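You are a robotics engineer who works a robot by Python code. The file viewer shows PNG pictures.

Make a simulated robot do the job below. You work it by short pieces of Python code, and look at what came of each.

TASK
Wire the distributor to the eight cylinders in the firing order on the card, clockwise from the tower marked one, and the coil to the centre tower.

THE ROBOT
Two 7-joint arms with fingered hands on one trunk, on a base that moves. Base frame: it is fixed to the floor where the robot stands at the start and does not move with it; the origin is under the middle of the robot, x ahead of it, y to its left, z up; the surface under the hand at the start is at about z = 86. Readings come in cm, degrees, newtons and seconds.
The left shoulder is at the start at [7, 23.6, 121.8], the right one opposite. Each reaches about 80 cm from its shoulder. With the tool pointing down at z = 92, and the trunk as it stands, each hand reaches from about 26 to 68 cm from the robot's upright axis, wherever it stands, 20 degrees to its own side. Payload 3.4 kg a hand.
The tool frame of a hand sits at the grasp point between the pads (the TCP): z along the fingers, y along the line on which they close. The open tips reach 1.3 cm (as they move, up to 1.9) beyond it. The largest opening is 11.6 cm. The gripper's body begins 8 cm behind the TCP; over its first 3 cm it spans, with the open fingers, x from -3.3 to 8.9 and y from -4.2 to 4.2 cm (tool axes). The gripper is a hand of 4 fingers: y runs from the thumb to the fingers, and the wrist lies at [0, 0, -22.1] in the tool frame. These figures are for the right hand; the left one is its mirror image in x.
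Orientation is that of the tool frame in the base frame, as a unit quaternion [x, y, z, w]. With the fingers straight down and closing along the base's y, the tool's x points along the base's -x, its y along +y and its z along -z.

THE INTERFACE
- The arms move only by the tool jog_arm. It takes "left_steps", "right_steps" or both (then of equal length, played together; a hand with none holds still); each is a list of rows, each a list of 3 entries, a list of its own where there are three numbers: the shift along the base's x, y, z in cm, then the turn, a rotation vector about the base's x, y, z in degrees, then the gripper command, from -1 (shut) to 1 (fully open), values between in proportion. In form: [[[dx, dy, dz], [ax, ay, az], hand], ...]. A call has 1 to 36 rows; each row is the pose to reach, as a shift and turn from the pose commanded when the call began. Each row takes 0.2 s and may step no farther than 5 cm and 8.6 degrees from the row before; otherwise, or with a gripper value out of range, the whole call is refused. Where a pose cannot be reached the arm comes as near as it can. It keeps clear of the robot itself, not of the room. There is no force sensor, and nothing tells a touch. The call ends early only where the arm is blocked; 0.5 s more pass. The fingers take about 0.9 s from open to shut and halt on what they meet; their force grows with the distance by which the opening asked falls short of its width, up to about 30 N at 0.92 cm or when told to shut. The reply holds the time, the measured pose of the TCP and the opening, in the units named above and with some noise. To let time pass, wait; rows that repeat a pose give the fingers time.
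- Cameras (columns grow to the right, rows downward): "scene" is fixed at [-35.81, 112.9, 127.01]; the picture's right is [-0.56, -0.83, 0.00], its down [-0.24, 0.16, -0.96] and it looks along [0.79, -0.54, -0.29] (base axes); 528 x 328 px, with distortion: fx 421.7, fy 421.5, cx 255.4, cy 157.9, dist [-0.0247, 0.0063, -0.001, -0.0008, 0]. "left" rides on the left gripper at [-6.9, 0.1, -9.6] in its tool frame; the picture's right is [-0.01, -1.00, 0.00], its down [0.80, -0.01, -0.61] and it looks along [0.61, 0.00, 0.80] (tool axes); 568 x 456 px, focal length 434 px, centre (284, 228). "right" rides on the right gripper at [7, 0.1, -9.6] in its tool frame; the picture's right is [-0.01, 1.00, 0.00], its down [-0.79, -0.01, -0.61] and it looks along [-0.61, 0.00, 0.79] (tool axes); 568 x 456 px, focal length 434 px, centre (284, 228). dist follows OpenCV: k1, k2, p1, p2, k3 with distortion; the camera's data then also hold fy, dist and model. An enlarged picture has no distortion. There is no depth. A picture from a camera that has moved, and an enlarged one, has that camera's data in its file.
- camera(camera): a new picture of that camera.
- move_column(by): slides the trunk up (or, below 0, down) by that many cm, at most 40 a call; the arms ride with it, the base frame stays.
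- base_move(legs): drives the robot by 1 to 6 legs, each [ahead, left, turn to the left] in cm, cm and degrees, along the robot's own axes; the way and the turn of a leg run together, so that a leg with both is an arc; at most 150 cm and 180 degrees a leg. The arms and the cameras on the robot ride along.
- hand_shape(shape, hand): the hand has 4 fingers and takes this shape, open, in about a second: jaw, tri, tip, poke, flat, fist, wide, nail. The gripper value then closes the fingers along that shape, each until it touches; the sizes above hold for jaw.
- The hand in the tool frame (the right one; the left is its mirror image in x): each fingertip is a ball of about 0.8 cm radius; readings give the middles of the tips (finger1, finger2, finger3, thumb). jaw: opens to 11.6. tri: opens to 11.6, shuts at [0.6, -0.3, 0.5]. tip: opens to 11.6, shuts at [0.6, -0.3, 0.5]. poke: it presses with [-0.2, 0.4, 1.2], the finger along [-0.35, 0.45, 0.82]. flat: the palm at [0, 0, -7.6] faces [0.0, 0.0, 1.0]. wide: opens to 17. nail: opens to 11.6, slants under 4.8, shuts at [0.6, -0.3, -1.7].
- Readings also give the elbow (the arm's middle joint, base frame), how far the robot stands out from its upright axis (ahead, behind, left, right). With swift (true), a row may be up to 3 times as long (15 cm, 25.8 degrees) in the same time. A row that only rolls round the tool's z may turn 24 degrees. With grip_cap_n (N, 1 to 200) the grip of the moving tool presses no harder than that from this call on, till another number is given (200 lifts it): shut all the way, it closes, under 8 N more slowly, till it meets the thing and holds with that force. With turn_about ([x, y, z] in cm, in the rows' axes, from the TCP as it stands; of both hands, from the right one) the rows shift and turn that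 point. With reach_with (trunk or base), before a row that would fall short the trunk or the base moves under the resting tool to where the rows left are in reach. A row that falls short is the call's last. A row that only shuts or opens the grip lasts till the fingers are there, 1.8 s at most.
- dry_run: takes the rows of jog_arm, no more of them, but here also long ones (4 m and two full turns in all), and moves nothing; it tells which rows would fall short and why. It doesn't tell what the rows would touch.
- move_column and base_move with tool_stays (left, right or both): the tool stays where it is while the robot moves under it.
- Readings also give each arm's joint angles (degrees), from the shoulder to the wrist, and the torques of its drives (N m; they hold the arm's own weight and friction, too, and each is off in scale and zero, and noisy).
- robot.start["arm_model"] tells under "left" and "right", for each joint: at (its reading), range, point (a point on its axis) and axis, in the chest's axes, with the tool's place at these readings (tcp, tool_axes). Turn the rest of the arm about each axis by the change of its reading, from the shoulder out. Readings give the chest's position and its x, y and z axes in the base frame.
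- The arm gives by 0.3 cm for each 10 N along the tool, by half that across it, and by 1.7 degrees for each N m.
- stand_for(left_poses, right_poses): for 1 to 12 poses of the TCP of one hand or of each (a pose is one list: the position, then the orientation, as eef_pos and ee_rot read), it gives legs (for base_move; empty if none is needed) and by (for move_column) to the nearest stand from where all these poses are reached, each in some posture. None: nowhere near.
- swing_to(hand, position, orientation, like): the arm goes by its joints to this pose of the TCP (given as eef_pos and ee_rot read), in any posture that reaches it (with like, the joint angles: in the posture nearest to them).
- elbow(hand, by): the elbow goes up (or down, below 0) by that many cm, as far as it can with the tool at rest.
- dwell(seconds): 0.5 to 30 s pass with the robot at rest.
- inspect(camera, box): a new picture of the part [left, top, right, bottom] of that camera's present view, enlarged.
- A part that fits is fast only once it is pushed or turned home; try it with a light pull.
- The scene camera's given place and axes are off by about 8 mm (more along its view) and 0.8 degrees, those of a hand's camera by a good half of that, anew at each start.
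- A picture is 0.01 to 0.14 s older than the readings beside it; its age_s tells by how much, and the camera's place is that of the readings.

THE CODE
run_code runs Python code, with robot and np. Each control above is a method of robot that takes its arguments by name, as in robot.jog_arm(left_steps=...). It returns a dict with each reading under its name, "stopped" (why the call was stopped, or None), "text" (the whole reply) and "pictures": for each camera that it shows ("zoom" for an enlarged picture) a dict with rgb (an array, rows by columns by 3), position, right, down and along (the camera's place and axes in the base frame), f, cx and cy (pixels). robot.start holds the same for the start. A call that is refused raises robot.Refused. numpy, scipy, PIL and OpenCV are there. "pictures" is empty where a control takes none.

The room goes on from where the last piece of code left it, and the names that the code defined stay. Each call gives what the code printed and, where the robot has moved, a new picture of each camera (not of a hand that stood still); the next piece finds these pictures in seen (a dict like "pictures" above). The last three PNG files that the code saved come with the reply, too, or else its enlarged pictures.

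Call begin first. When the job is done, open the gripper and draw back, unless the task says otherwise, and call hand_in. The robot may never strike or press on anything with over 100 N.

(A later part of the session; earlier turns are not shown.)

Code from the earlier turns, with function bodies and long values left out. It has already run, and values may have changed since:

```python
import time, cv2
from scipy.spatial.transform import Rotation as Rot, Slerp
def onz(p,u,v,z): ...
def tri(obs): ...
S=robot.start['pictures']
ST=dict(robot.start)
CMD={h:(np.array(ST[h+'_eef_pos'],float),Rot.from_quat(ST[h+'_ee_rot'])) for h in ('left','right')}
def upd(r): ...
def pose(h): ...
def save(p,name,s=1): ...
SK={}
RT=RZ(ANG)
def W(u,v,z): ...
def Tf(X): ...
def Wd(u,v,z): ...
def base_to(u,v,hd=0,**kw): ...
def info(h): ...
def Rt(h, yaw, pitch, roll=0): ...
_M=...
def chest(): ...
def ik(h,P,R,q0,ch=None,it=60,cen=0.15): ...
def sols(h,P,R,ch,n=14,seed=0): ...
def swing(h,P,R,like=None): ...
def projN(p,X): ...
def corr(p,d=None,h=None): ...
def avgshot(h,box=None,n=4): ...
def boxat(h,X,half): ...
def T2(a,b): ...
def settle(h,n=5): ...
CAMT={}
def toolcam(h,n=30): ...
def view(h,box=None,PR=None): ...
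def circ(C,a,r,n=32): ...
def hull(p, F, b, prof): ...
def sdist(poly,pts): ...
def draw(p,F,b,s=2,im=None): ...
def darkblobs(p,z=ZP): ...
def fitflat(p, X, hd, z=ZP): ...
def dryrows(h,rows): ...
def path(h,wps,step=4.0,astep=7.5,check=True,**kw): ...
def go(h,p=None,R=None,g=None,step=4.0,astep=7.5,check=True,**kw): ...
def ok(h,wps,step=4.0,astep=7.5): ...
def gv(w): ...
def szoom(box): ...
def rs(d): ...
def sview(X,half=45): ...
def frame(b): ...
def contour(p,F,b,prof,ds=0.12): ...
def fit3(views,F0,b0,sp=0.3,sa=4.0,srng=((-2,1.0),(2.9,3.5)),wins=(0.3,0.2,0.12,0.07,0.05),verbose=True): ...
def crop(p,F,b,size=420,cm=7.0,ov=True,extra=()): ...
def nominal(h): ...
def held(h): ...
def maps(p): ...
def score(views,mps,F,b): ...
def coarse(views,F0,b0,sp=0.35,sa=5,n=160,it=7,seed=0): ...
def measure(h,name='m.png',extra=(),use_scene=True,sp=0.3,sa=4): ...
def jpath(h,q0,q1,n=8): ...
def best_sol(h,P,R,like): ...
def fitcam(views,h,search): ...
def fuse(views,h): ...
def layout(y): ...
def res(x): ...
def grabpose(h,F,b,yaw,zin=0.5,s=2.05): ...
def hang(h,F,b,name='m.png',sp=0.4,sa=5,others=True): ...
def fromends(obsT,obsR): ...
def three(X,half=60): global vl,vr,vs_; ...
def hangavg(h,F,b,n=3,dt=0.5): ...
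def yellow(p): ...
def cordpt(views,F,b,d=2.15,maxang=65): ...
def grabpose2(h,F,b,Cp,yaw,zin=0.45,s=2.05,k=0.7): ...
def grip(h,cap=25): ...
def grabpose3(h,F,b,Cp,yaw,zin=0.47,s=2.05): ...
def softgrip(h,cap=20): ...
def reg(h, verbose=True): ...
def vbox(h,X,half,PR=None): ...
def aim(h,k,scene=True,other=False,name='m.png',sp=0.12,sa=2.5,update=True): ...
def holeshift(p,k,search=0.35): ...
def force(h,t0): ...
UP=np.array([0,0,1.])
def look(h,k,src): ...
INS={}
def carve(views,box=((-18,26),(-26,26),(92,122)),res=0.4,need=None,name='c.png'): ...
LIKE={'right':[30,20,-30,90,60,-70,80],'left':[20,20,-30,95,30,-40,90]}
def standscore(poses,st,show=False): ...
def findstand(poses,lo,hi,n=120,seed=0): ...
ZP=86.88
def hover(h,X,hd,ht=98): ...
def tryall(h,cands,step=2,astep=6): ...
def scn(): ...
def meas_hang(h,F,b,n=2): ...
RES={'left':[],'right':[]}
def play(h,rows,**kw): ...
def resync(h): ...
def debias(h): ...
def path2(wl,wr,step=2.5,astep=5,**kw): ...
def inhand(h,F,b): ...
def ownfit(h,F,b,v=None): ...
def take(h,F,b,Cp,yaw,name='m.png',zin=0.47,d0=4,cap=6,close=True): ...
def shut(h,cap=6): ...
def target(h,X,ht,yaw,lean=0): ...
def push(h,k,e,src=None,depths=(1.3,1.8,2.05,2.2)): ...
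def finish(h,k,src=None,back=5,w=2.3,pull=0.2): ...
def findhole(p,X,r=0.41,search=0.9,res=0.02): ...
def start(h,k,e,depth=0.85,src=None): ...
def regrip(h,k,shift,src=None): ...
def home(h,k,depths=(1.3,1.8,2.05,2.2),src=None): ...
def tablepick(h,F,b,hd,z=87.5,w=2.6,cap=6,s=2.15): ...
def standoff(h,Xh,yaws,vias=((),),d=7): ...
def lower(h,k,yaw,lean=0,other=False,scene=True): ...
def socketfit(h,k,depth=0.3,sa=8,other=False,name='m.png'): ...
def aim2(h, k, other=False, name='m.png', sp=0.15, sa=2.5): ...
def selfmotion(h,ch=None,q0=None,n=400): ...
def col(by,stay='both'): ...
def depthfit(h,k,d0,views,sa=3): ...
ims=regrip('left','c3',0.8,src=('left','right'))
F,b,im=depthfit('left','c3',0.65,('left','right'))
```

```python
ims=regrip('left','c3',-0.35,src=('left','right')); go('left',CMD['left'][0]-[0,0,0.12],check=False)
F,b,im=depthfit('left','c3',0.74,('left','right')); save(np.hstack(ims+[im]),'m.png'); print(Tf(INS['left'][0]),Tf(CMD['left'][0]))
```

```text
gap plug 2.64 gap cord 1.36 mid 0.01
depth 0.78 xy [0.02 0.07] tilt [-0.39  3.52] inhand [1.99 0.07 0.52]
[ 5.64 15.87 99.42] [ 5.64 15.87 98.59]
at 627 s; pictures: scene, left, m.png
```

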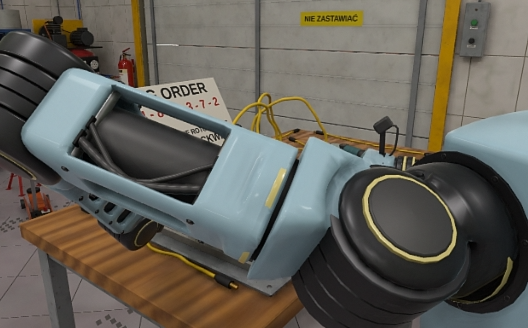

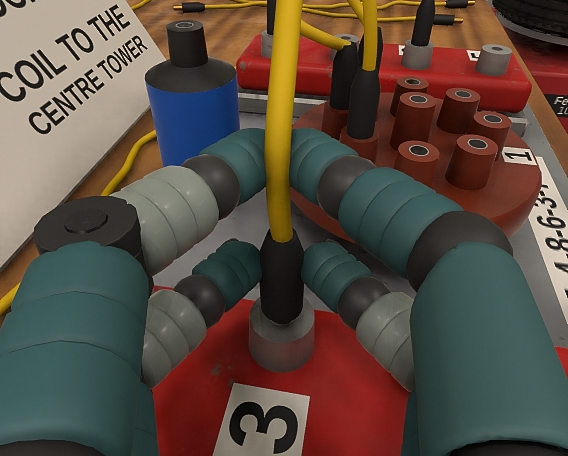

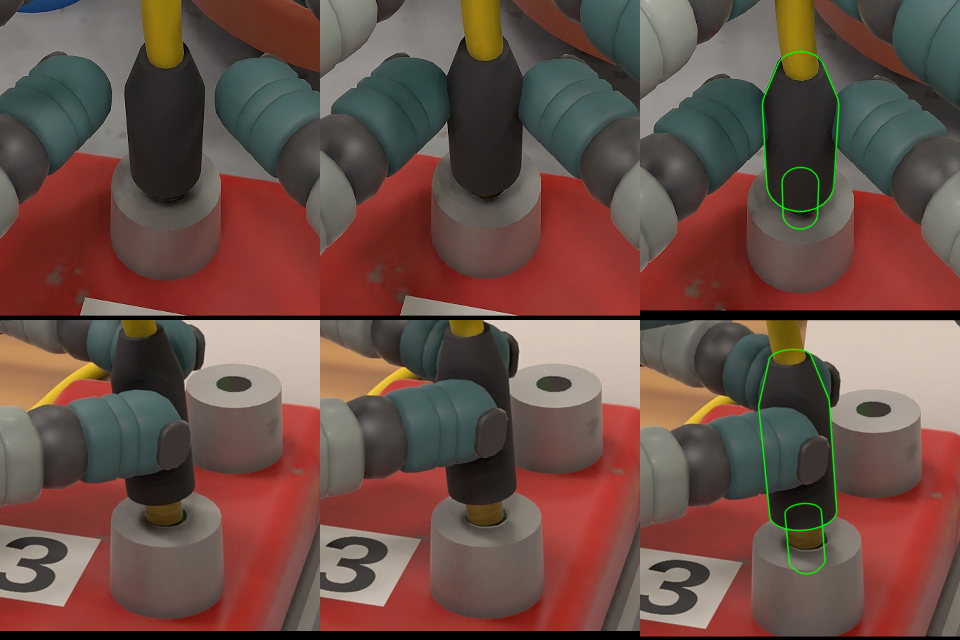

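```python
P0,R0=INS['left']; INS['left']=(P0+RT.apply([0,-0.08,0]),R0)
home('left','c3',depths=(1.3,1.8,2.1,2.25),src=('left','right'))
```

```text
1.3 [-0.02  0.13  0.54] [ 0.8 -0.1 10.5]
1.8 [0.1  0.02 0.66] [ 0.6  1.1 17. ]
2.1 [-0.01  0.12  0.51] [ 2.3 -2.2 15.9]
2.25 [-0.01  0.11  0.66] [ 1.7 -0.3 16.9]
at 630 s; pictures: scene, left, m.png
```

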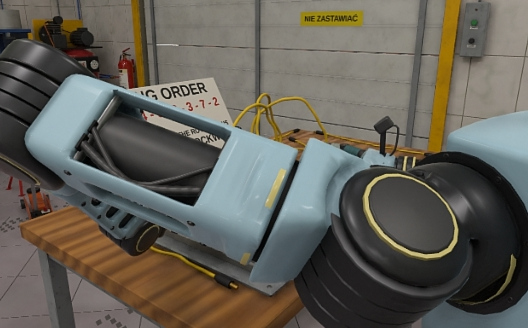

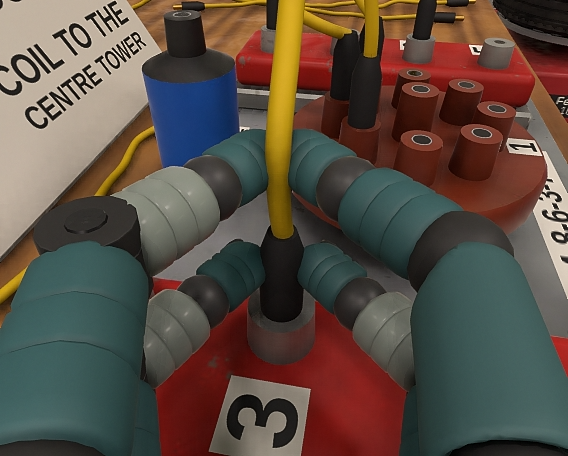

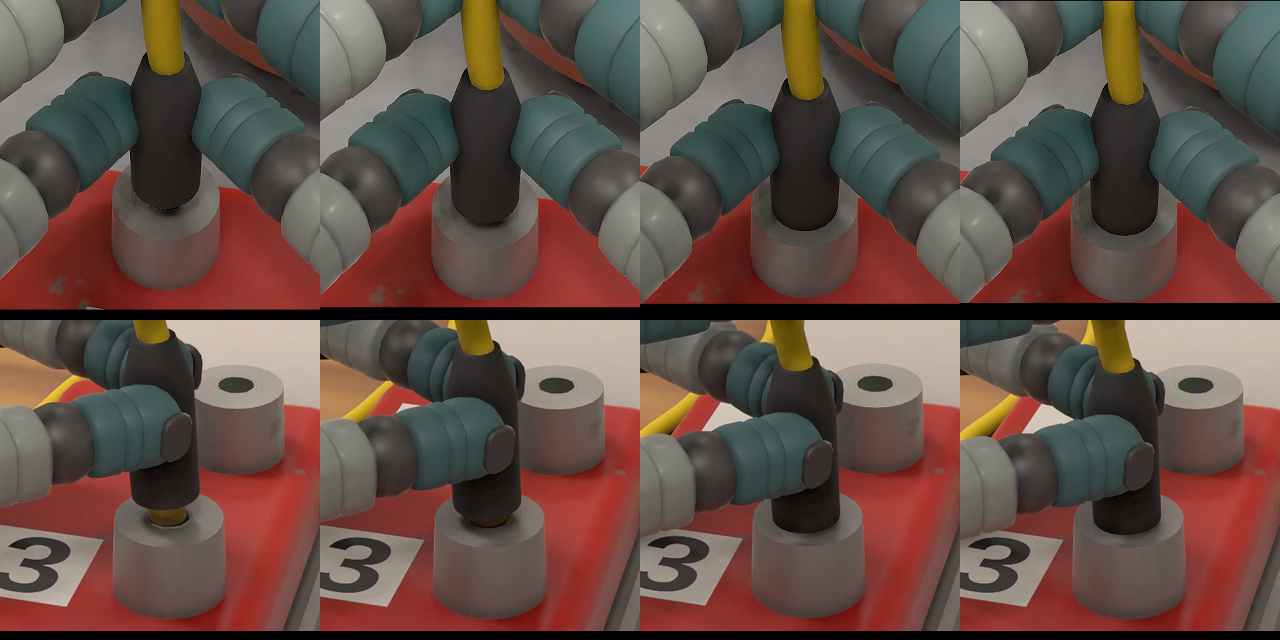

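```python
finish('left','c3',src=('left','right'),w=2.8); info('left'); info('right')
```

```text
relaxed [ 1.8 -4.2  6.8]
pull [-0.05  0.09 -0.13] [ 1.1 -4.6 -4.2]
left tcp [ 4.58 20.7  98.81] x [-0.02  0.08 -1.  ] z [ 0.18 -0.98 -0.08] open 2.91 J [-44.3, 124.5, 7.8, 106.0, 69.5, 46.2, 116.5] elb [-14.96  58.58 121.31] chest z 112.12
right tcp [-11.88  10.13 103.96] x [0.03 0.01 1.  ] z [ 0.97  0.26 -0.03] open 11.55 J [-2.4, -3.8, -29.0, 136.8, 18.1, -51.0, 73.1] elb [-56.47   5.48  84.81] chest z 112.12
at 636 s; pictures: scene, left, f.png
```

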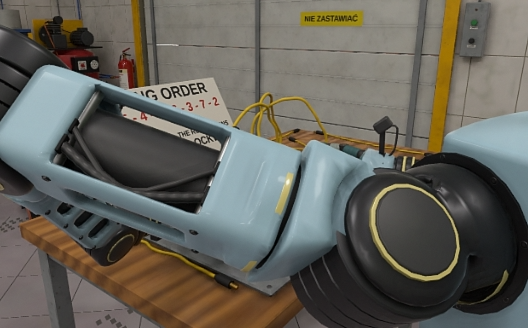

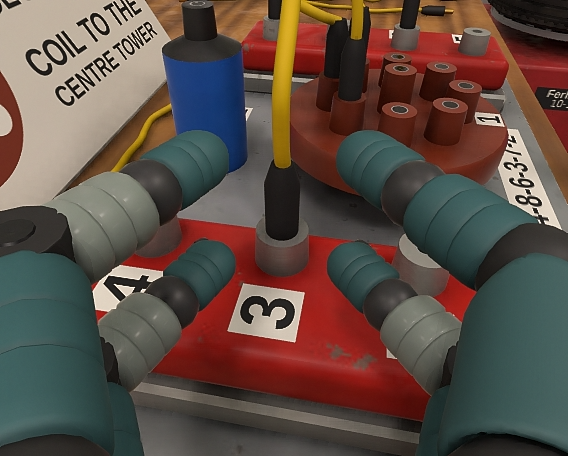

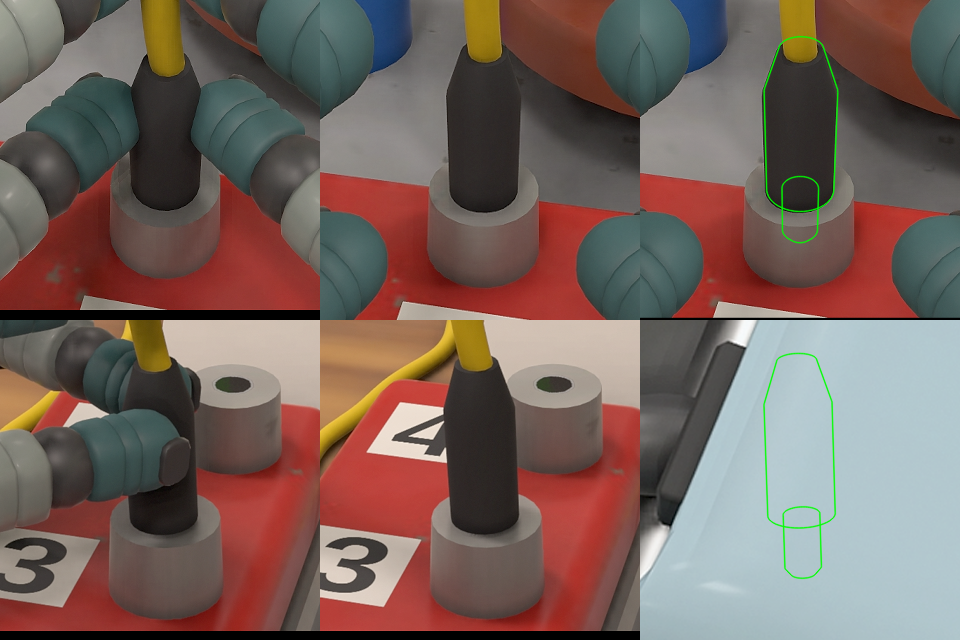

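```python
R0=CMD['left'][1]
path('left',[(W(3.5,27,101),R0),(W(2,30,108),R0)],step=3)
path('right',[(W(-20,6,108),Rt('right',10,88))],step=3)
col(18); info('left'); info('right')
print(LIKE)
for P,R in [(W(-8,36,116),Rt('left',-45,88)),(W(-10,36,116),Rt('left',-30,88))]:
    for q,m,pts in sols('left',P,R,chest(),n=20): print(q.round(0),round(m,1))
    print()
```

```text
Traceback (most recent call last):
  File "code139", line 3, in <module>
    path('right',[(W(-20,6,108),Rt('right',10,88))],step=3)
    ~~~~^^^^^^^^^^^^^^^^^^^^^^^^^^^^^^^^^^^^^^^^^^^^^^^^^^^
  File "code25", line 10, in path
    if not o: raise RuntimeError('dry: '+t[:330])
              ^^^^^^^^^^^^^^^^^^^^^^^^^^^^^^^^^^^
RuntimeError: dry: right hand would fall short: row 2, 3, 4 (row 2: joint 4 at its end (1 is at the shoulder); short by 1.4 cm and 1.0 degrees; the last pose is in reach with the trunk moved by 15.0 cm; with reach_with the robot looks for a place from which the rows are in reach)
at 638 s; pictures: scene, left
```

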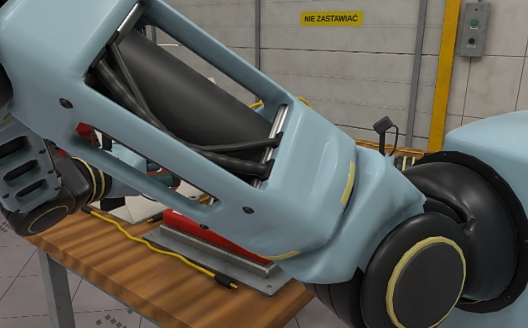

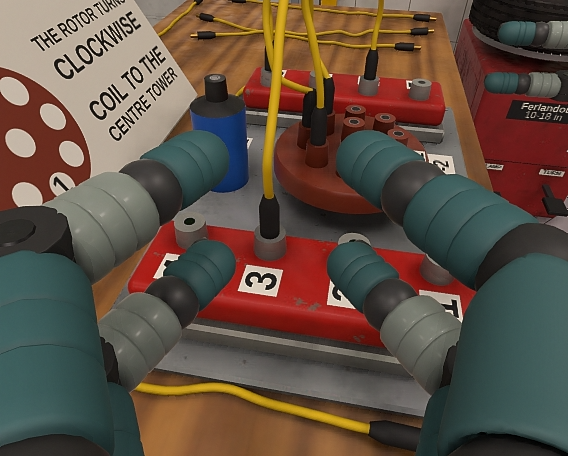

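```python
col(18); info('left'); info('right')
print(LIKE)
for P,R in [(W(-4,36,116),Rt('left',-45,88)),(W(-8,40,116),Rt('left',-30,88))]:
    for q,m,pts in sols('left',P,R,chest(),n=20): print(q.round(0),round(m,1))
    print()
print(_M['left']['rg'])
```

```text
chest 130.21 []
left tcp [  2.11  30.25 107.9 ] x [-0.02  0.08 -1.  ] z [ 0.18 -0.98 -0.08] open 2.91 J [-51.2, 109.3, 1.7, 101.5, 53.1, 54.5, 114.4] elb [-17.08  63.77 133.69] chest z 130.21
right tcp [-12.03  10.01 103.84] x [0.03 0.01 1.  ] z [ 0.96  0.26 -0.03] open 11.55 J [-9.1, 15.2, -35.0, 114.3, 34.1, -11.0, 63.1] elb [-63.62  -0.57 103.01] chest z 130.21
{'right': [30, 20, -30, 90, 60, -70, 80], 'left': [20, 20, -30, 95, 30, -40, 90]}


[[ -66.  170.]
 [ -23.  147.]
 [-147.  147.]
 [   2.  144.]
 [-164.  164.]
 [-115.  115.]
 [-172.  172.]]
at 641 s; pictures: scene
```

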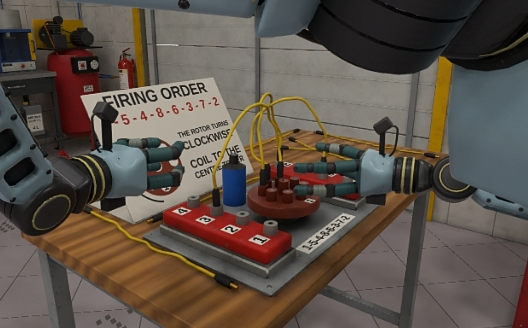

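```python
q0=np.array(ST['left_joint angles'])
for P,R in [(W(14,42,118),Rt('left',-30,88)),(W(12,45,112),Rt('left',-20,88)),(W(8,40,108),Rt('left',-45,88))]:
    for q,m,pts in sols('left',P,R,chest(),n=20): print(q.round(0),round(m,1),Tf(pts[3]))
    print()
print(Tf([0,0,0]), Tf(S['scene']['position']))
```

```text
[  21.  106.  -53.  118.  -63.  -36. -112.] 26.5 [-24.75  68.91 135.93]
[ -6.  20.  35. 118.  62. -41.  58.] 26.4 [-32.3   54.82 104.99]
[ 22. 106. -54. 118. 117.  35.  67.] 26.4 [-24.86  69.02 135.71]
[ -18.   36.   31.  118. -118.   25. -107.] 26.4 [-32.64  62.17 109.2 ]
[  97.  -16.  118.  118.   -2. -101.  -27.] 7.0 [-15.74  27.89 132.31]

[   1.  104.  -46.  119.  -54.  -54. -120.] 24.5 [-22.77  67.97 135.07]
[-17.  14.  33. 119.  54. -27.  60.] 24.5 [-38.06  54.65 104.49]
[ 18. 102. -60. 119. 125.  51.  57.] 24.5 [-23.95  68.93 133.56]
[ -19.   17.   32.  119. -128.   24. -115.] 24.5 [-38.08  56.18 105.11]
[-46.  57.  26. 119. 131.  21.  19.] 20.1 [-33.31  69.7  118.7 ]
[ 85. -20. 120. 119.  16. -96. -25.] 3.4 [-17.09  26.6  126.41]

[  1.  98. -51. 110. -96. -47. -93.] 34.3 [-22.72  68.38 132.02]
[ 25.  97. -72. 110.  81.  44.  87.] 34.3 [-23.69  69.   130.99]
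[-14.  11.  38. 110.  93. -51.  20.] 33.7 [-37.62  53.   103.92]
[  9. -10.  57. 110.  71. -78.  16.] 12.7 [-33.36  40.17 103.43]
[ -15.   12.   37.  110.  -86.   49. -160.] 12.3 [-37.74  53.9  104.21]

[-46.72 -47.55   0.  ] [-46.72  70.9  127.01]
at 641 s; pictures: none, as the robot has not moved
```

```python
print(jpath('left',q0,[-6,20,35,118,62,-41,58],10).round(1))
```

```text
[[  1.8  30.1 108.2   0.2  -1.   -0.1  -0.    0.1  -1. ]
 [  5.4  30.9 110.1   0.3  -0.9  -0.    0.1   0.1  -1. ]
 [  8.5  32.2 112.2   0.5  -0.9  -0.    0.1   0.1  -1. ]
 [ 11.2  33.9 114.2   0.6  -0.8   0.    0.2   0.1  -1. ]
 [ 13.2  35.9 115.9   0.7  -0.7   0.    0.2   0.1  -1. ]
 [ 14.6  37.8 117.3   0.8  -0.6   0.1   0.2   0.1  -1. ]
 [ 15.4  39.6 118.3   0.8  -0.6   0.    0.1   0.1  -1. ]
 [ 15.7  41.1 118.8   0.9  -0.5   0.    0.1   0.1  -1. ]
 [ 15.5  42.1 118.9   0.9  -0.5   0.    0.1   0.1  -1. ]
 [ 14.9  42.4 118.8   0.9  -0.5  -0.    0.    0.1  -1. ]
 [ 13.9  41.9 118.4   0.9  -0.5  -0.   -0.    0.   -1. ]]
at 641 s; pictures: none, as the robot has not moved
```

```python
swing('left',W(14,42,118),Rt('left',-30,88),like=[-6,20,35,118,62,-41,58]); info('left')
w=tryall('left',[[(W(8,38,116),Rt('left',-10,45),gv(6)),(W(2,30,106),Rt('left',0,0))],[(W(10,38,112),Rt('left',-10,45),gv(6)),(W(4,30,104),Rt('left',0,10))]],step=3,astep=7)
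```

```text
left tcp [ 13.95  41.96 118.06] x [-0.03  0.02 -1.  ] z [ 0.87 -0.5  -0.03] open 2.89 J [-59.2, 69.9, 44.5, 118.2, 131.6, 13.6, 32.6] elb [-29.23  70.91 124.4 ] chest z 130.14
0 left hand would fall short: row 2, 3, 4, 5, 6, 7, 8, 9, 10, 11, 12, 13, 14 (row 2: joint 1, 5 at its end (1 is at the shoulder); short by 1.
1 left hand would fall short: row 2, 3, 4, 5, 6, 7, 8, 9, 10, 11, 12, 13 (row 2: joint 1, 5 at its end (1 is at the shoulder); short by 1.0 cm
at 643 s; pictures: scene, left
```

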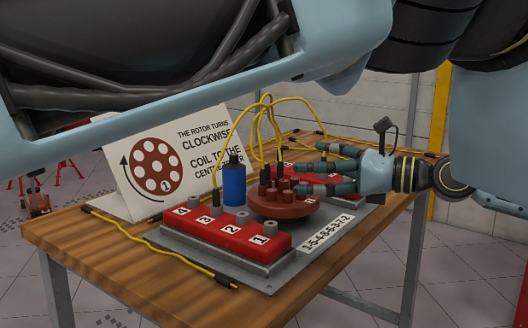

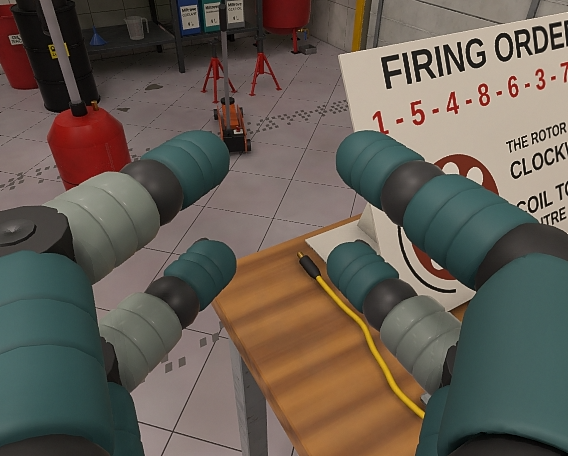

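```python
print(selfmotion('left'))
r=upd(robot.elbow(hand='left',by=-20)); print(r['text'][:300]); info('left')
```

```text
(array([-58.,  71.,  43., 118., 131.,  14.,  33.]), np.float64(7.06934925324271e-05), [(array([-43.,  63.,  34., 118., 163.,   9.,  -5.]), array([-30.47,  69.97, 120.52])), (array([-65.,  73.,  48., 118., 127.,  16.,  40.]), array([-28.81,  70.95, 125.86]))])
time_s: 644.0
left_eef_pos: [30.77, 103.64, 118.05]
left_ee_rot: [0.077, 0.714, -0.075, 0.692]
left_opening: 2.89
left_shape: jaw
left_fingertips: [[-1.88, 2.22, 0.44], [1.93, 2.25, 0.45], [1.95, -2.21, 0.42], [-1.91, -2.23, 0.55]]
left_joint angles: [-46.0, 63.8, 36.2, 118.3, 155.4, 9.2, 3.1]
left_
left tcp [ 13.94  41.94 118.05] x [-0.03  0.02 -1.  ] z [ 0.87 -0.5  -0.03] open 2.89 J [-46.0, 63.8, 36.2, 118.3, 155.4, 9.2, 3.1] elb [-30.63  70.26 121.14] chest z 130.14
at 644 s; pictures: scene
```

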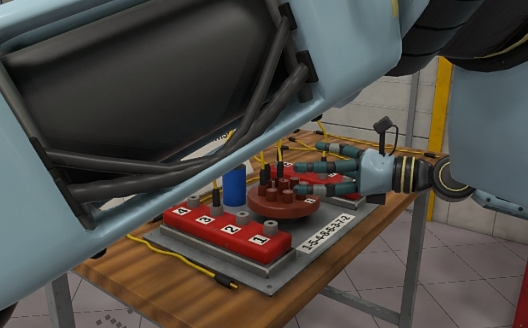

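```python
base_to(-72,22,-10); info('left'); info('right')
P,R=W(-12,36,112),Rt('left',-10,80)
ss=sols('left',P,R,chest(),n=24)
for q,m,pts in ss: print(q.round(0),round(m,1),Tf(pts[3]))
q,e,m,pts=ik('left',P,R,LIKE['left'],chest(),it=60,cen=0.3); print(q.round(0),e,m,Tf(pts[3]))
print(jpath('left',ST['left_joint angles'],q,8).round(1))
```

```text
base [-72.19  22.16] -10.1
left tcp [-11.36  57.18 117.96] x [-0.03  0.01 -1.  ] z [ 0.98 -0.21 -0.04] open 2.89 J [-46.0, 63.8, 36.3, 118.2, 155.3, 9.2, 3.3] elb [-62.32  70.17 121.14] chest z 130.2
right tcp [-26.23  18.81 103.91] x [0.03 0.02 1.  ] z [ 0.84  0.54 -0.03] open 11.55 J [-9.1, 15.0, -34.8, 114.3, 34.4, -11.4, 62.7] elb [-72.25  -7.12 103.11] chest z 130.2
[ -5.   9.  -3. 126.  -4. -41. 102.] 17.8 [-59.76  48.44 103.04]
[  84.   67. -113.  126.  -20.  -62. -161.] 10.7 [-43.96  65.85 127.7 ]
[ -57.  138.   20.  126.  -13.  -71. -130.] 9.0 [-39.1   58.33 139.39]
[ 29.  64. -53. 126. 160.  55.  -4.] 4.4 [-48.61  66.1  118.75]
[ -5.   9.  -3. 126.  -3. -41. 102.] 4.084316028858247e-14 17.774485657823718 [-59.81  48.21 103.01]
[[-11.5  57.1 118.2   1.   -0.2  -0.   -0.    0.   -1. ]
 [-13.   54.9 117.3   1.   -0.3   0.    0.    0.   -1. ]
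 [-14.3  52.  115.6   0.9  -0.4   0.    0.    0.   -1. ]
 [-15.1  48.6 113.4   0.9  -0.4  -0.    0.    0.   -1. ]
 [-15.4  45.2 111.2   0.9  -0.4  -0.1  -0.    0.1  -1. ]
 [-15.1  42.  109.6   0.9  -0.4  -0.1  -0.1   0.1  -1. ]
 [-14.2  39.3 108.9   0.9  -0.4  -0.2  -0.1   0.1  -1. ]
 [-13.1  37.2 109.6   0.9  -0.3  -0.2  -0.2   0.1  -1. ]
 [-12.   36.  112.    1.   -0.2  -0.2  -0.2   0.   -1. ]]
at 647 s; pictures: scene, right, left
```

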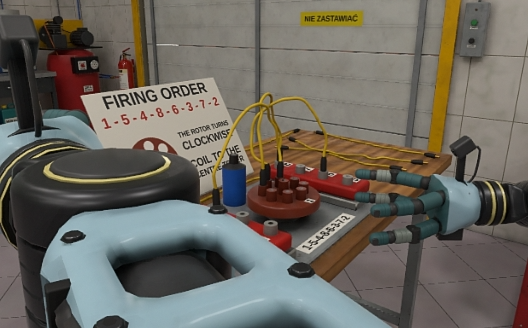

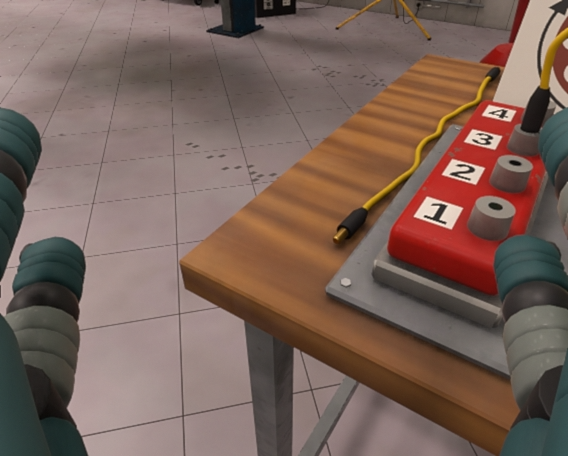

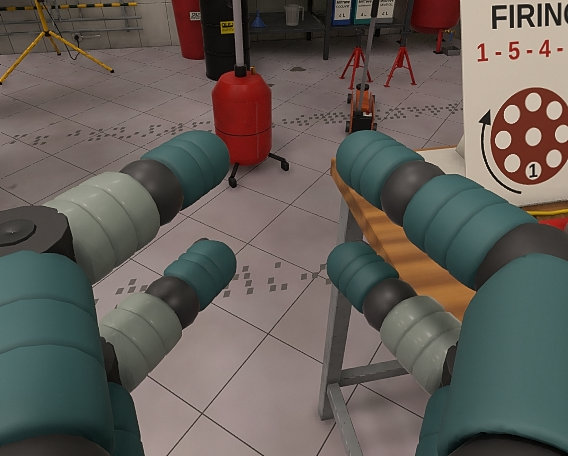

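```python
P,R=W(-6,42,114),Rt('left',-10,80)
q,e,m,pts=ik('left',P,R,[20,25,-30,110,30,-45,90],chest(),it=60,cen=0.0); print(q.round(0),e,m,Tf(pts[3]))
print(jpath('left',ST['left_joint angles'],q,6).round(1))
swing('left',P,R,like=q); info('left')
```

```text
[  5.  28.  -1. 116.   9. -39. 110.] 1.4692812655283003e-14 28.42475611163539 [-53.81  55.88 106.28]
[[-11.5  57.1 118.2   1.   -0.2  -0.   -0.    0.   -1. ]
 [-12.2  54.4 118.5   0.9  -0.3   0.    0.   -0.   -1. ]
 [-12.5  51.1 117.    0.9  -0.4   0.    0.    0.   -1. ]
 [-12.   47.8 114.7   0.9  -0.4  -0.   -0.    0.   -1. ]
 [-10.5  45.1 112.7   0.9  -0.4  -0.1  -0.1   0.1  -1. ]
 [ -8.3  43.2 112.1   0.9  -0.3  -0.2  -0.2   0.1  -1. ]
 [ -6.   42.  114.    1.   -0.2  -0.2  -0.2   0.   -1. ]]
left tcp [ -5.97  42.04 114.01] x [-0.18  0.03 -0.98] z [ 0.97 -0.17 -0.18] open 2.89 J [8.4, 49.3, -14.7, 116.3, -0.6, -38.4, 141.5] elb [-52.13  63.   112.33] chest z 130.19
at 650 s; pictures: scene, left
```

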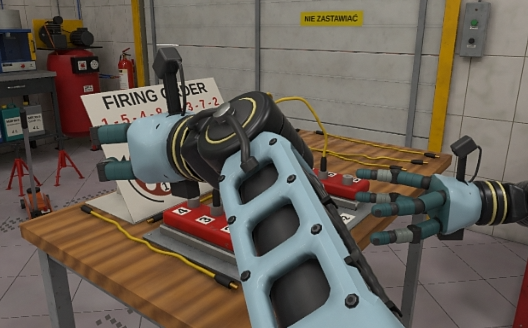

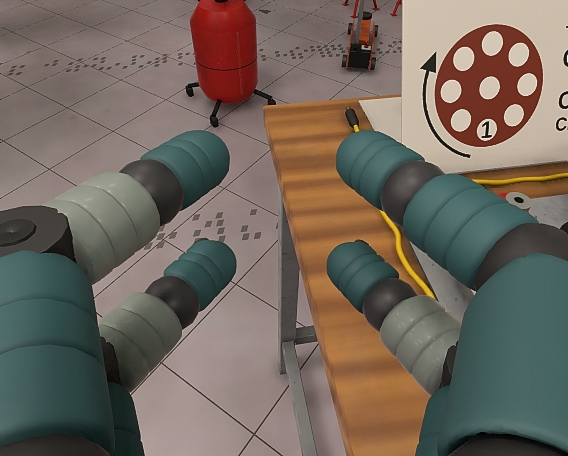

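```python
path('right',[(W(-24,-2,110),Rt('right',0,88))])
base_to(-57,20,-10); info('left'); info('right')
w=tryall('left',[[(W(5,34,112),Rt('left',-5,40),gv(7)),(W(0,26,102),Rt('left',0,0))]],step=3,astep=7)
if w: path('left',w,step=3); info('left')
```

```text
base [-56.54  20.1 ] -10.0
left tcp [  8.87  39.79 113.95] x [-0.17  0.03 -0.98] z [ 0.97 -0.17 -0.18] open 2.89 J [8.5, 49.3, -14.6, 116.3, -0.4, -38.3, 141.4] elb [-36.79  61.28 112.37] chest z 130.16
right tcp [ -9.14  -3.97 110.2 ] x [ 0.03 -0.    1.  ] z [ 1.    0.   -0.03] open 11.55 J [-21.2, -7.3, -6.0, 129.6, 17.7, -23.0, 64.4] elb [-60.62   0.81 104.05] chest z 130.16
0 every row is in reach
left tcp [  0.12  25.93 102.  ] x [-1. -0.  0.] z [-0.  0. -1.] open 6.93 J [51.9, 16.5, -37.7, 76.1, 41.8, -111.2, 132.7] elb [-22.63  44.39 115.55] chest z 130.03
at 658 s; pictures: scene, right, left
```

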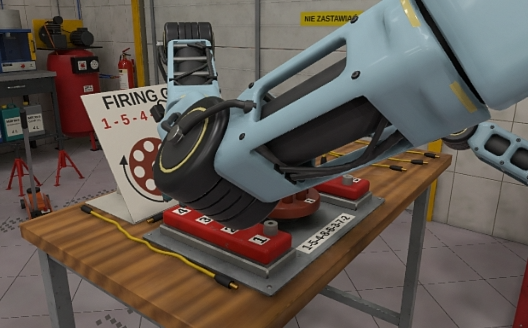

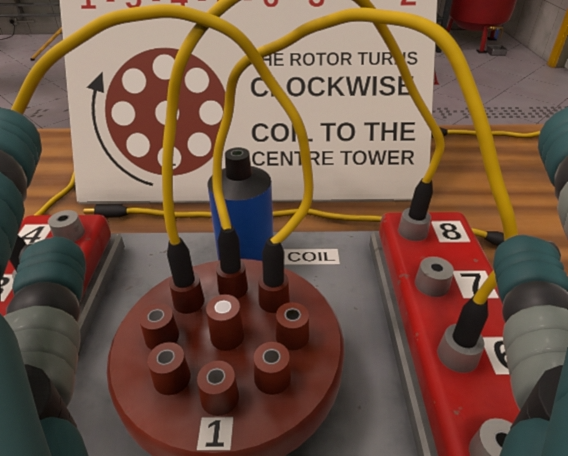

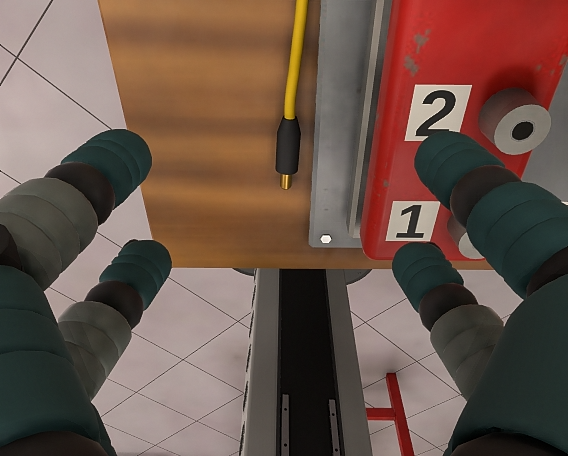

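```python
v=view('left'); z=vbox('left',W(-5,25.5,ZP),100); F,b,hd=fitflat(z,W(-5,25.7,ZP),0,ZP)
for nm,(uu,vv),zz in [('plate edge',(315,150),87.15),('plate edge low',(315,150),86.15),('head edge',(362,150),89.5),('cover edge',(380,150),91.5),('cover top',(390,150),92.4)]:
    print(nm,Tf(onz(v,uu,vv,zz)))
# knuckles from an earlier own-camera picture at opening 2.9
c,Rc=CAMT['left']; M=Rc.as_matrix()
def toolpt(u,vv,x):
    d=M@np.array([(u-284)/434,(vv-228)/434,1]); return c+d*(x-c[0])/d[0]
for nm,uv,x in [('tip',(203,157),-1.9),('j1',(158,190),-1.9),('j2 top',(22,228),-3.0),('low tip',(213,262),1.9),('low j1',(175,298),1.9),('low j2',(100,370),1.9)]: print(nm,toolpt(*uv,x).round(2))
save(np.hstack([crop(z,F,b,cm=12)]),'m.png')
```

```text
plug [-6.62 25.74 86.88] hd -2.7 rms 0.36 off -1.23
plate edge [-5.09 23.97 87.15]
plate edge low [-5.59 23.89 86.15]
head edge [-3.87 21.49 89.5 ]
cover edge [-2.84 20.95 91.5 ]
cover top [-2.38 20.68 92.4 ]
tip [-1.9   2.01 -0.19]
j1 [-1.9   2.76 -1.68]
j2 top [-3.    3.94 -4.48]
low tip [1.9  2.17 0.25]
low j1 [ 1.9   3.03 -1.24]
low j2 [ 1.9   4.32 -3.54]
at 658 s; pictures: m.png
```

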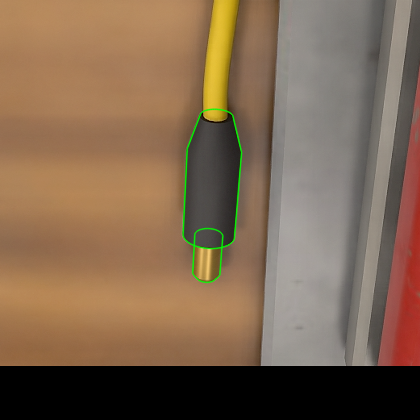

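```python
Xc=W(-11,24,87); a=vbox('left',Xc,50); s1=sview(Xc,30)
save(np.hstack([a['rgb'],cv2.copyMakeBorder(s1['rgb'],0,a['rgb'].shape[0]-s1['rgb'].shape[0],0,0,0)]),'m.png'); print(a['rgb'].shape,s1['rgb'].shape)
```

```text
(456, 568, 3) (328, 528, 3)
at 658 s; pictures: m.png
```

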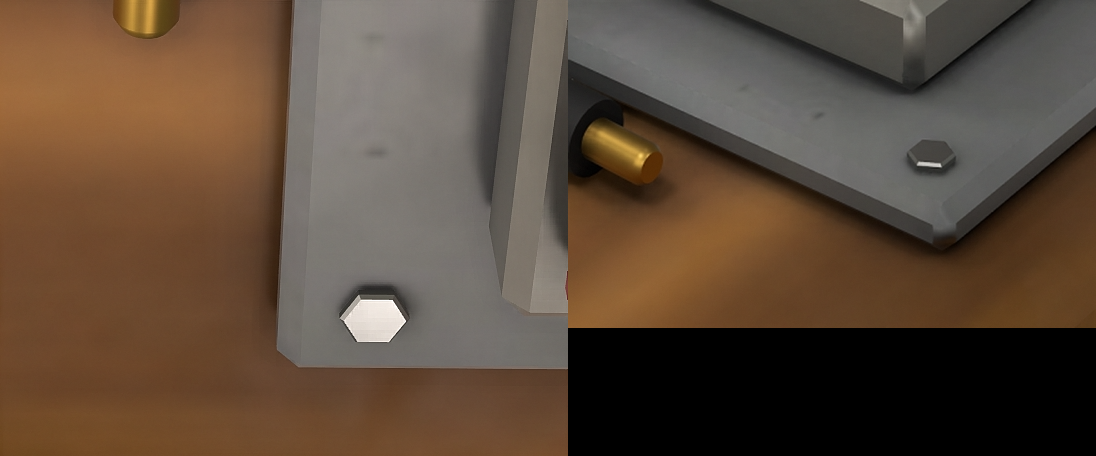

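```python
for (p1,p2) in [((376,152),(818-568,116)),((374,37),(744-568,89)),((374,321),(932-568,151)),((503,298),(905-568,12)),((146,32),(652-568,167))]:
    X,res=tri([(a,*p1),(s1,*p2)]); print(Tf(X),np.round(res,2))
print(Tf(onz(a,287,150,86.8)),Tf(onz(a,313,150,87.1)))
```

```text
[-9.78 22.91 86.98] [0.04 0.04]
[-8.12 23.05 86.97] [0.04 0.04]
[-12.28  22.77  87.19] [0.06 0.06]
[-10.66  21.45  88.78] [0.08 0.08]
[-8.18 25.77 86.79] [0.01 0.01]
[-9.85 24.03 86.8 ] [-9.64 23.73 87.1 ]
at 658 s; pictures: none, as the robot has not moved
```

```python
def Rl(a): return Rot.from_rotvec(Wd(1,0,0)*np.radians(-a))*Rt('left',0,0)
print(RT.inv().apply(Rl(12).apply([0,0,1])))
uc=-6.62+4.05
w=[(W(uc,26.3,96),Rl(12),gv(2.5)),(W(uc,26.1,91),Rl(12))]
w2=[(W(uc,26.05,88.05),Rl(12)),(W(uc,27.0,88.0),Rl(11)),(W(uc,27.6,87.65),Rl(3)),(W(uc,30.2,87.6),Rl(0))]
print(ok('left',w+w2))
path('left',w,step=3); debias('left'); info('left')
save(np.hstack([view('left')['rgb'][:328],scn()['rgb']]),'m.png')
```

```text
[-0.   -0.21 -0.98]
(True, 'every row is in reach')
debias left 2 [ 0.1  -0.07  0.06] [-0.11  0.17 -0.06]
left tcp [-2.47 26.01 91.18] x [-1.  0.  0.] z [-0.   -0.21 -0.98] open 2.5 J [34.1, 20.8, -32.4, 79.8, 43.6, -93.0, 127.2] elb [-27.81  47.49 110.1 ] chest z 130.03
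at 659 s; pictures: scene, left, m.png
```

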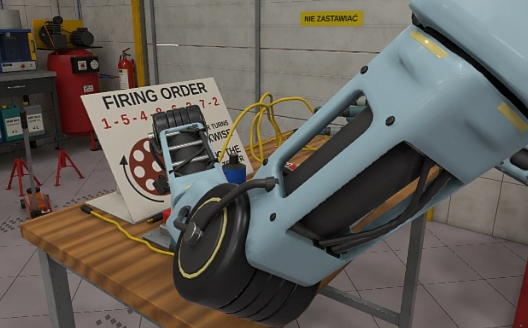

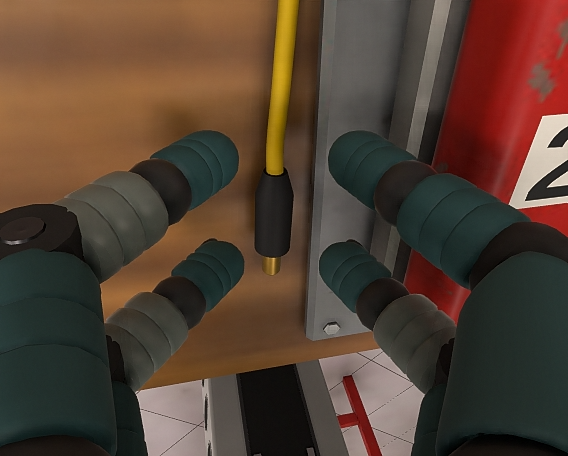

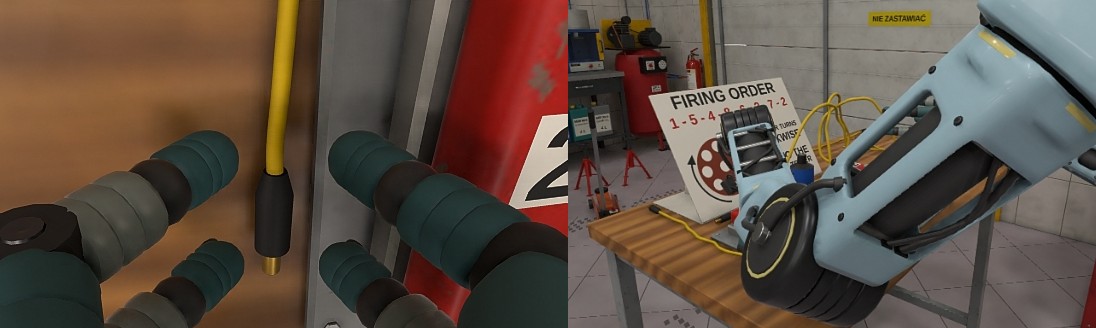

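```python
ims=[]
for wp in w2:
    path('left',[wp],step=0.8,astep=4); print(RT.inv().apply(pose('left')[0]-CMD['left'][0])); ims.append(cv2.resize(view('left')['rgb'],(426,342)))
go('left',W(uc,29.7,87.7),Rl(0),step=1); go('left',W(uc,29.7,94),Rl(0),step=2)
save(np.hstack(ims),'m.png')
```

```text
[0.09 0.16 0.09]
[0.04 0.07 0.06]
[ 0.01 -0.1   0.4 ]
! left err [ 0.18 -0.62  1.19] 1.8
[ 0.18 -0.62  1.19]
at 666 s; pictures: scene, left, m.png
```

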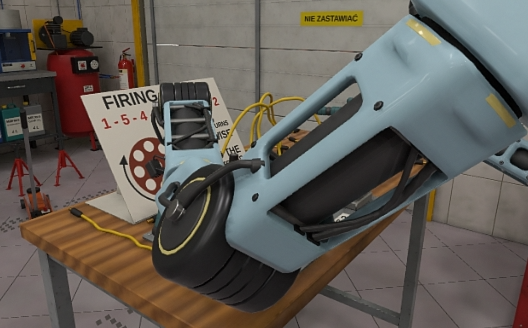

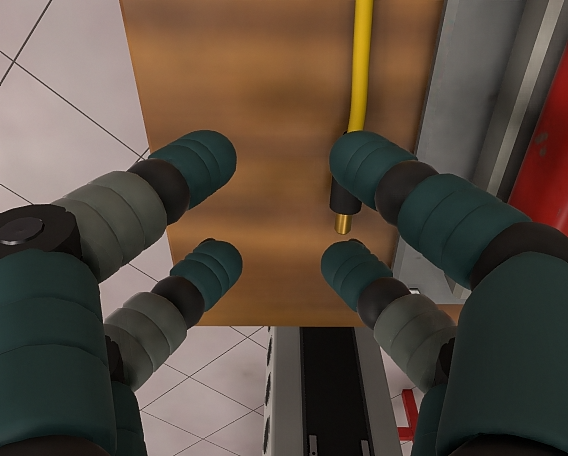

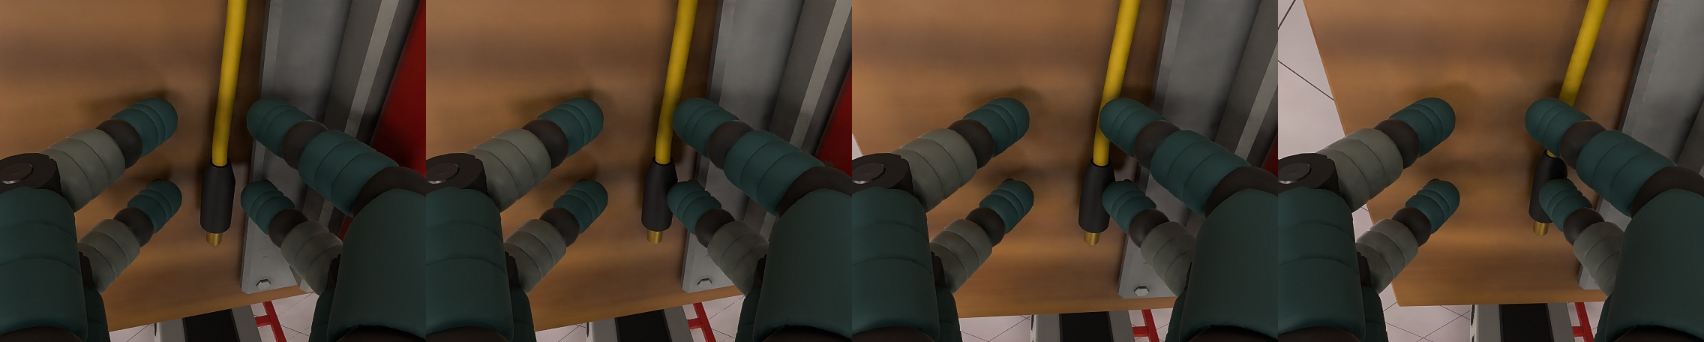

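```python
RES['left']=[]
for zz in (95,96,97): go('left',W(uc,27.2,zz),Rl(0),g=gv(6))
debias('left'); z=vbox('left',W(-5,27,ZP),110); F,b,hd=fitflat(z,W(-5,27,ZP),0,ZP); save(crop(z,F,b,cm=12),'m.png')
```

```text
debias left 3 [0.17 0.09 0.05] [ 0.04 -0.06 -0.21]
plug [-6.65 26.84 86.88] hd -1.4 rms 0.42 off -0.83
at 668 s; pictures: scene, left, m.png
```

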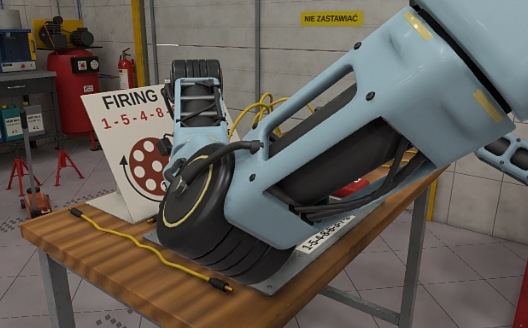

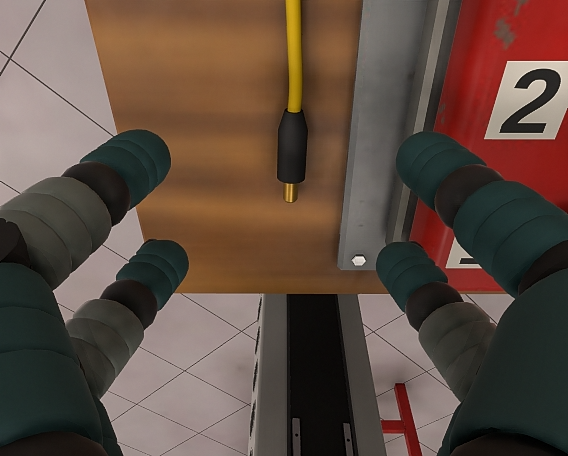

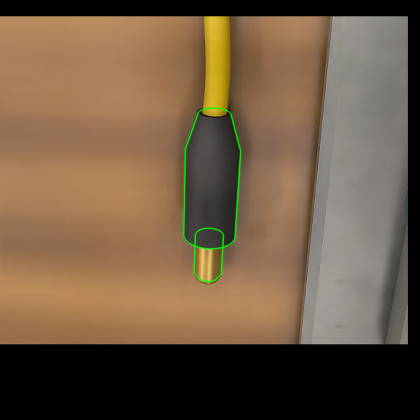

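```python
a=tablepick('left',F,b,hd,w=2.1); info('left')
```

```text
debias left 6 [-0.03  0.04 -0.05] [-0.07 -0.01 -0.02]
plug [-6.66 26.79 86.88] hd -1.6 rms 0.65 off 0.31
z err -0.03
gap plug 2.78 gap cord 1.98 mid 0.04
left tcp [-2.78 26.71 90.94] x [-1.    0.02 -0.  ] z [ 0. -0. -1.] open 0.02 J [38.9, 18.8, -40.2, 77.4, 37.1, -98.3, 130.9] elb [-26.67  46.06 111.12] chest z 130.22
at 674 s; pictures: scene, left, m.png
```

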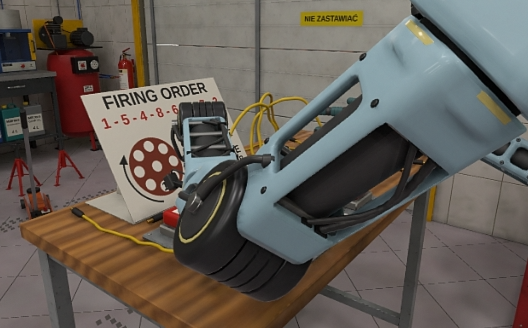

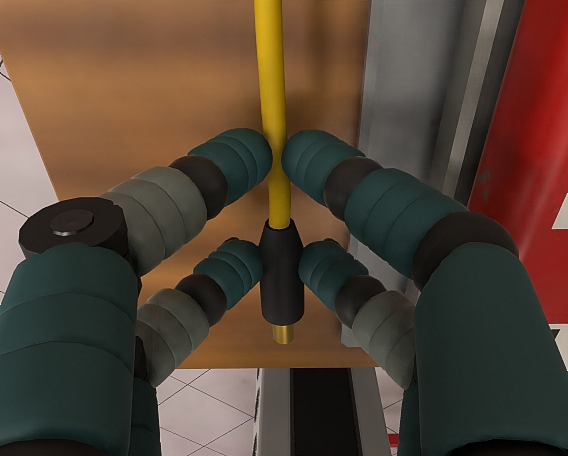

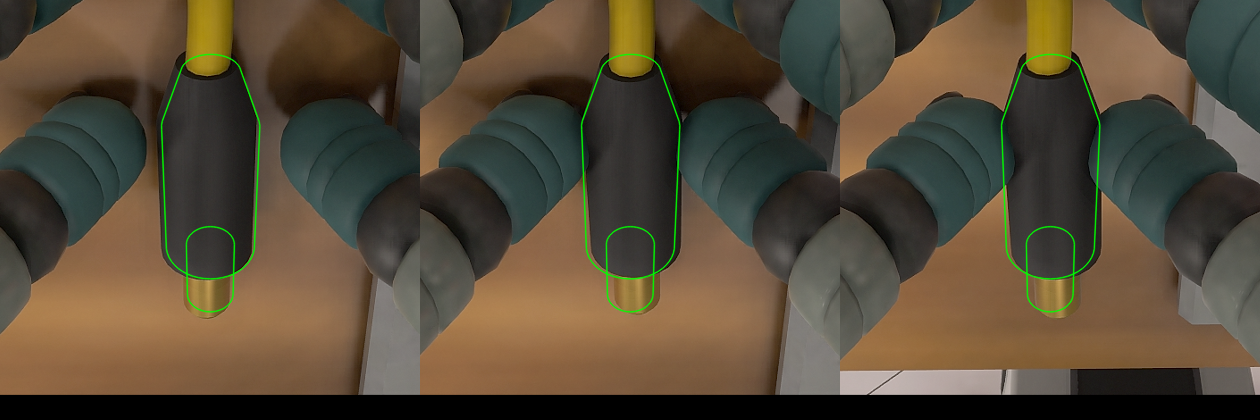

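```python
w=tryall('left',[[(W(0,29,102),Rt('left',0,15)),(W(5,31,120),Rt('left',-10,55)),(W(7,32,134),Rt('left',-20,85)),(W(6,32,140),Rt('left',-25,90))]],step=2.5,astep=6)
path('left',w[:2],step=2,astep=5); a=view('left'); s=scn(); print(grip('left',6))
path('left',w[2:],step=2,astep=5); info('left'); print(grip('left',6))
save(np.hstack([a['rgb'][:328],s['rgb']]),'m.png')
```

```text
0 every row is in reach
gap plug 2.6 gap cord 1.82 mid 0.0
True
left tcp [  6.1   31.95 139.95] x [ 0. -0. -1.] z [ 0.91 -0.42  0.  ] open 0.02 J [44.7, 47.1, -14.8, 122.1, 34.7, -55.6, 119.7] elb [-27.23  58.72 118.78] chest z 130.1
gap plug 2.51 gap cord 1.82 mid 0.05
True
at 683 s; pictures: scene, left, m.png
```

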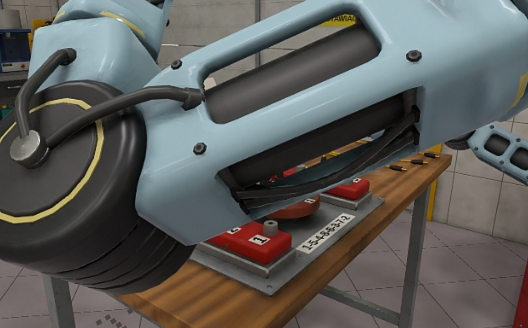

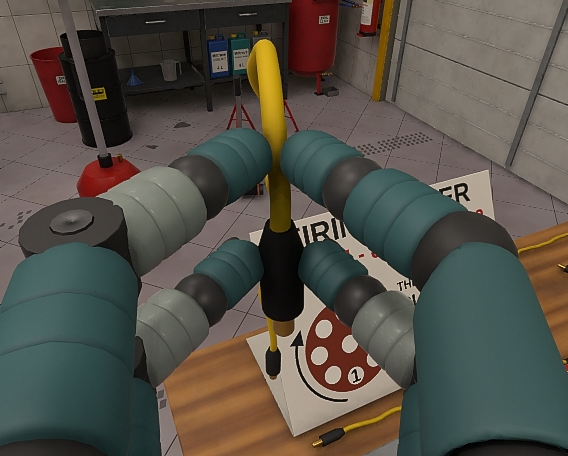

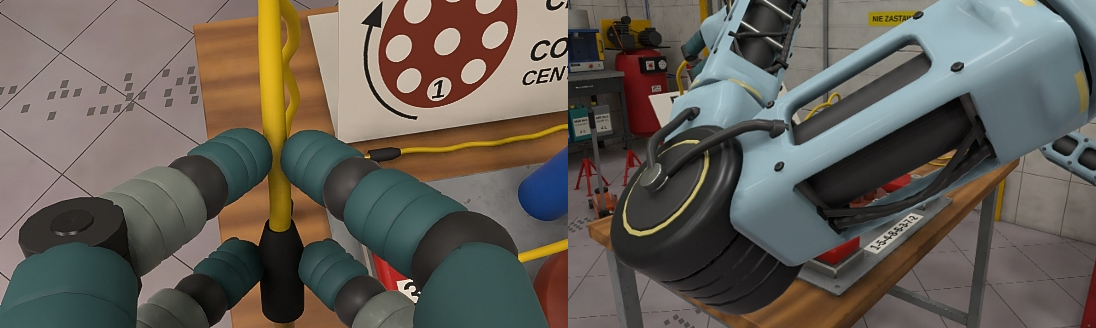

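```python
print([ (k,ST[k]) for k in ST if 'stand' in k or 'out' in k])
w=tryall('left',[[(W(0,33,140),Rt('left',-38,90))],[(W(2,33,140),Rt('left',-35,90))]],step=1.5,astep=3)
path('left',w,step=1.5,astep=3); info('left')
base_to(-76,20,-10); info('left'); info('right'); print(grip('left',6))
```

```text
[('stands out', [61.8, 26.3, 50.9, 29.4]), ("left joints allow a turn about the tool's z of", [360.0, -110.0]), ('left hand out of reach, approached as far as the arm can', 'row 1'), ('right hand out of reach, approached as far as the arm can', 'row 8 (row 8: joint 1, 3, 6 at its end (1 is at the shoulder); short by 0.9 cm and 6.0 degrees)'), ("right joints allow a turn about the tool's z of", [10.0, -360.0])]
0 every row is in reach
left tcp [ -0.12  32.99 139.99] x [-0. -0. -1.] z [ 0.79 -0.62 -0.  ] open 0.02 J [30.3, 59.5, 1.0, 129.0, 61.9, -46.0, 109.5] elb [-32.26  63.94 119.83] chest z 129.95
base [-76.27  20.38] -10.2
left tcp [-19.57  33.06 139.89] x [-0.01 -0.   -1.  ] z [ 0.79 -0.62 -0.  ] open 0.02 J [30.2, 59.5, 1.2, 129.0, 62.1, -46.0, 109.5] elb [-52.46  63.72 119.68] chest z 130.11
right tcp [-28.4   -4.04 110.07] x [0.04 0.   1.  ] z [ 1.    0.   -0.04] open 11.55 J [-21.1, -7.4, -6.0, 129.6, 17.6, -23.2, 64.4] elb [-79.98   0.7  104.2 ] chest z 130.11
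gap plug 2.51 gap cord 1.82 mid 0.05
True
at 690 s; pictures: scene, right, left
```

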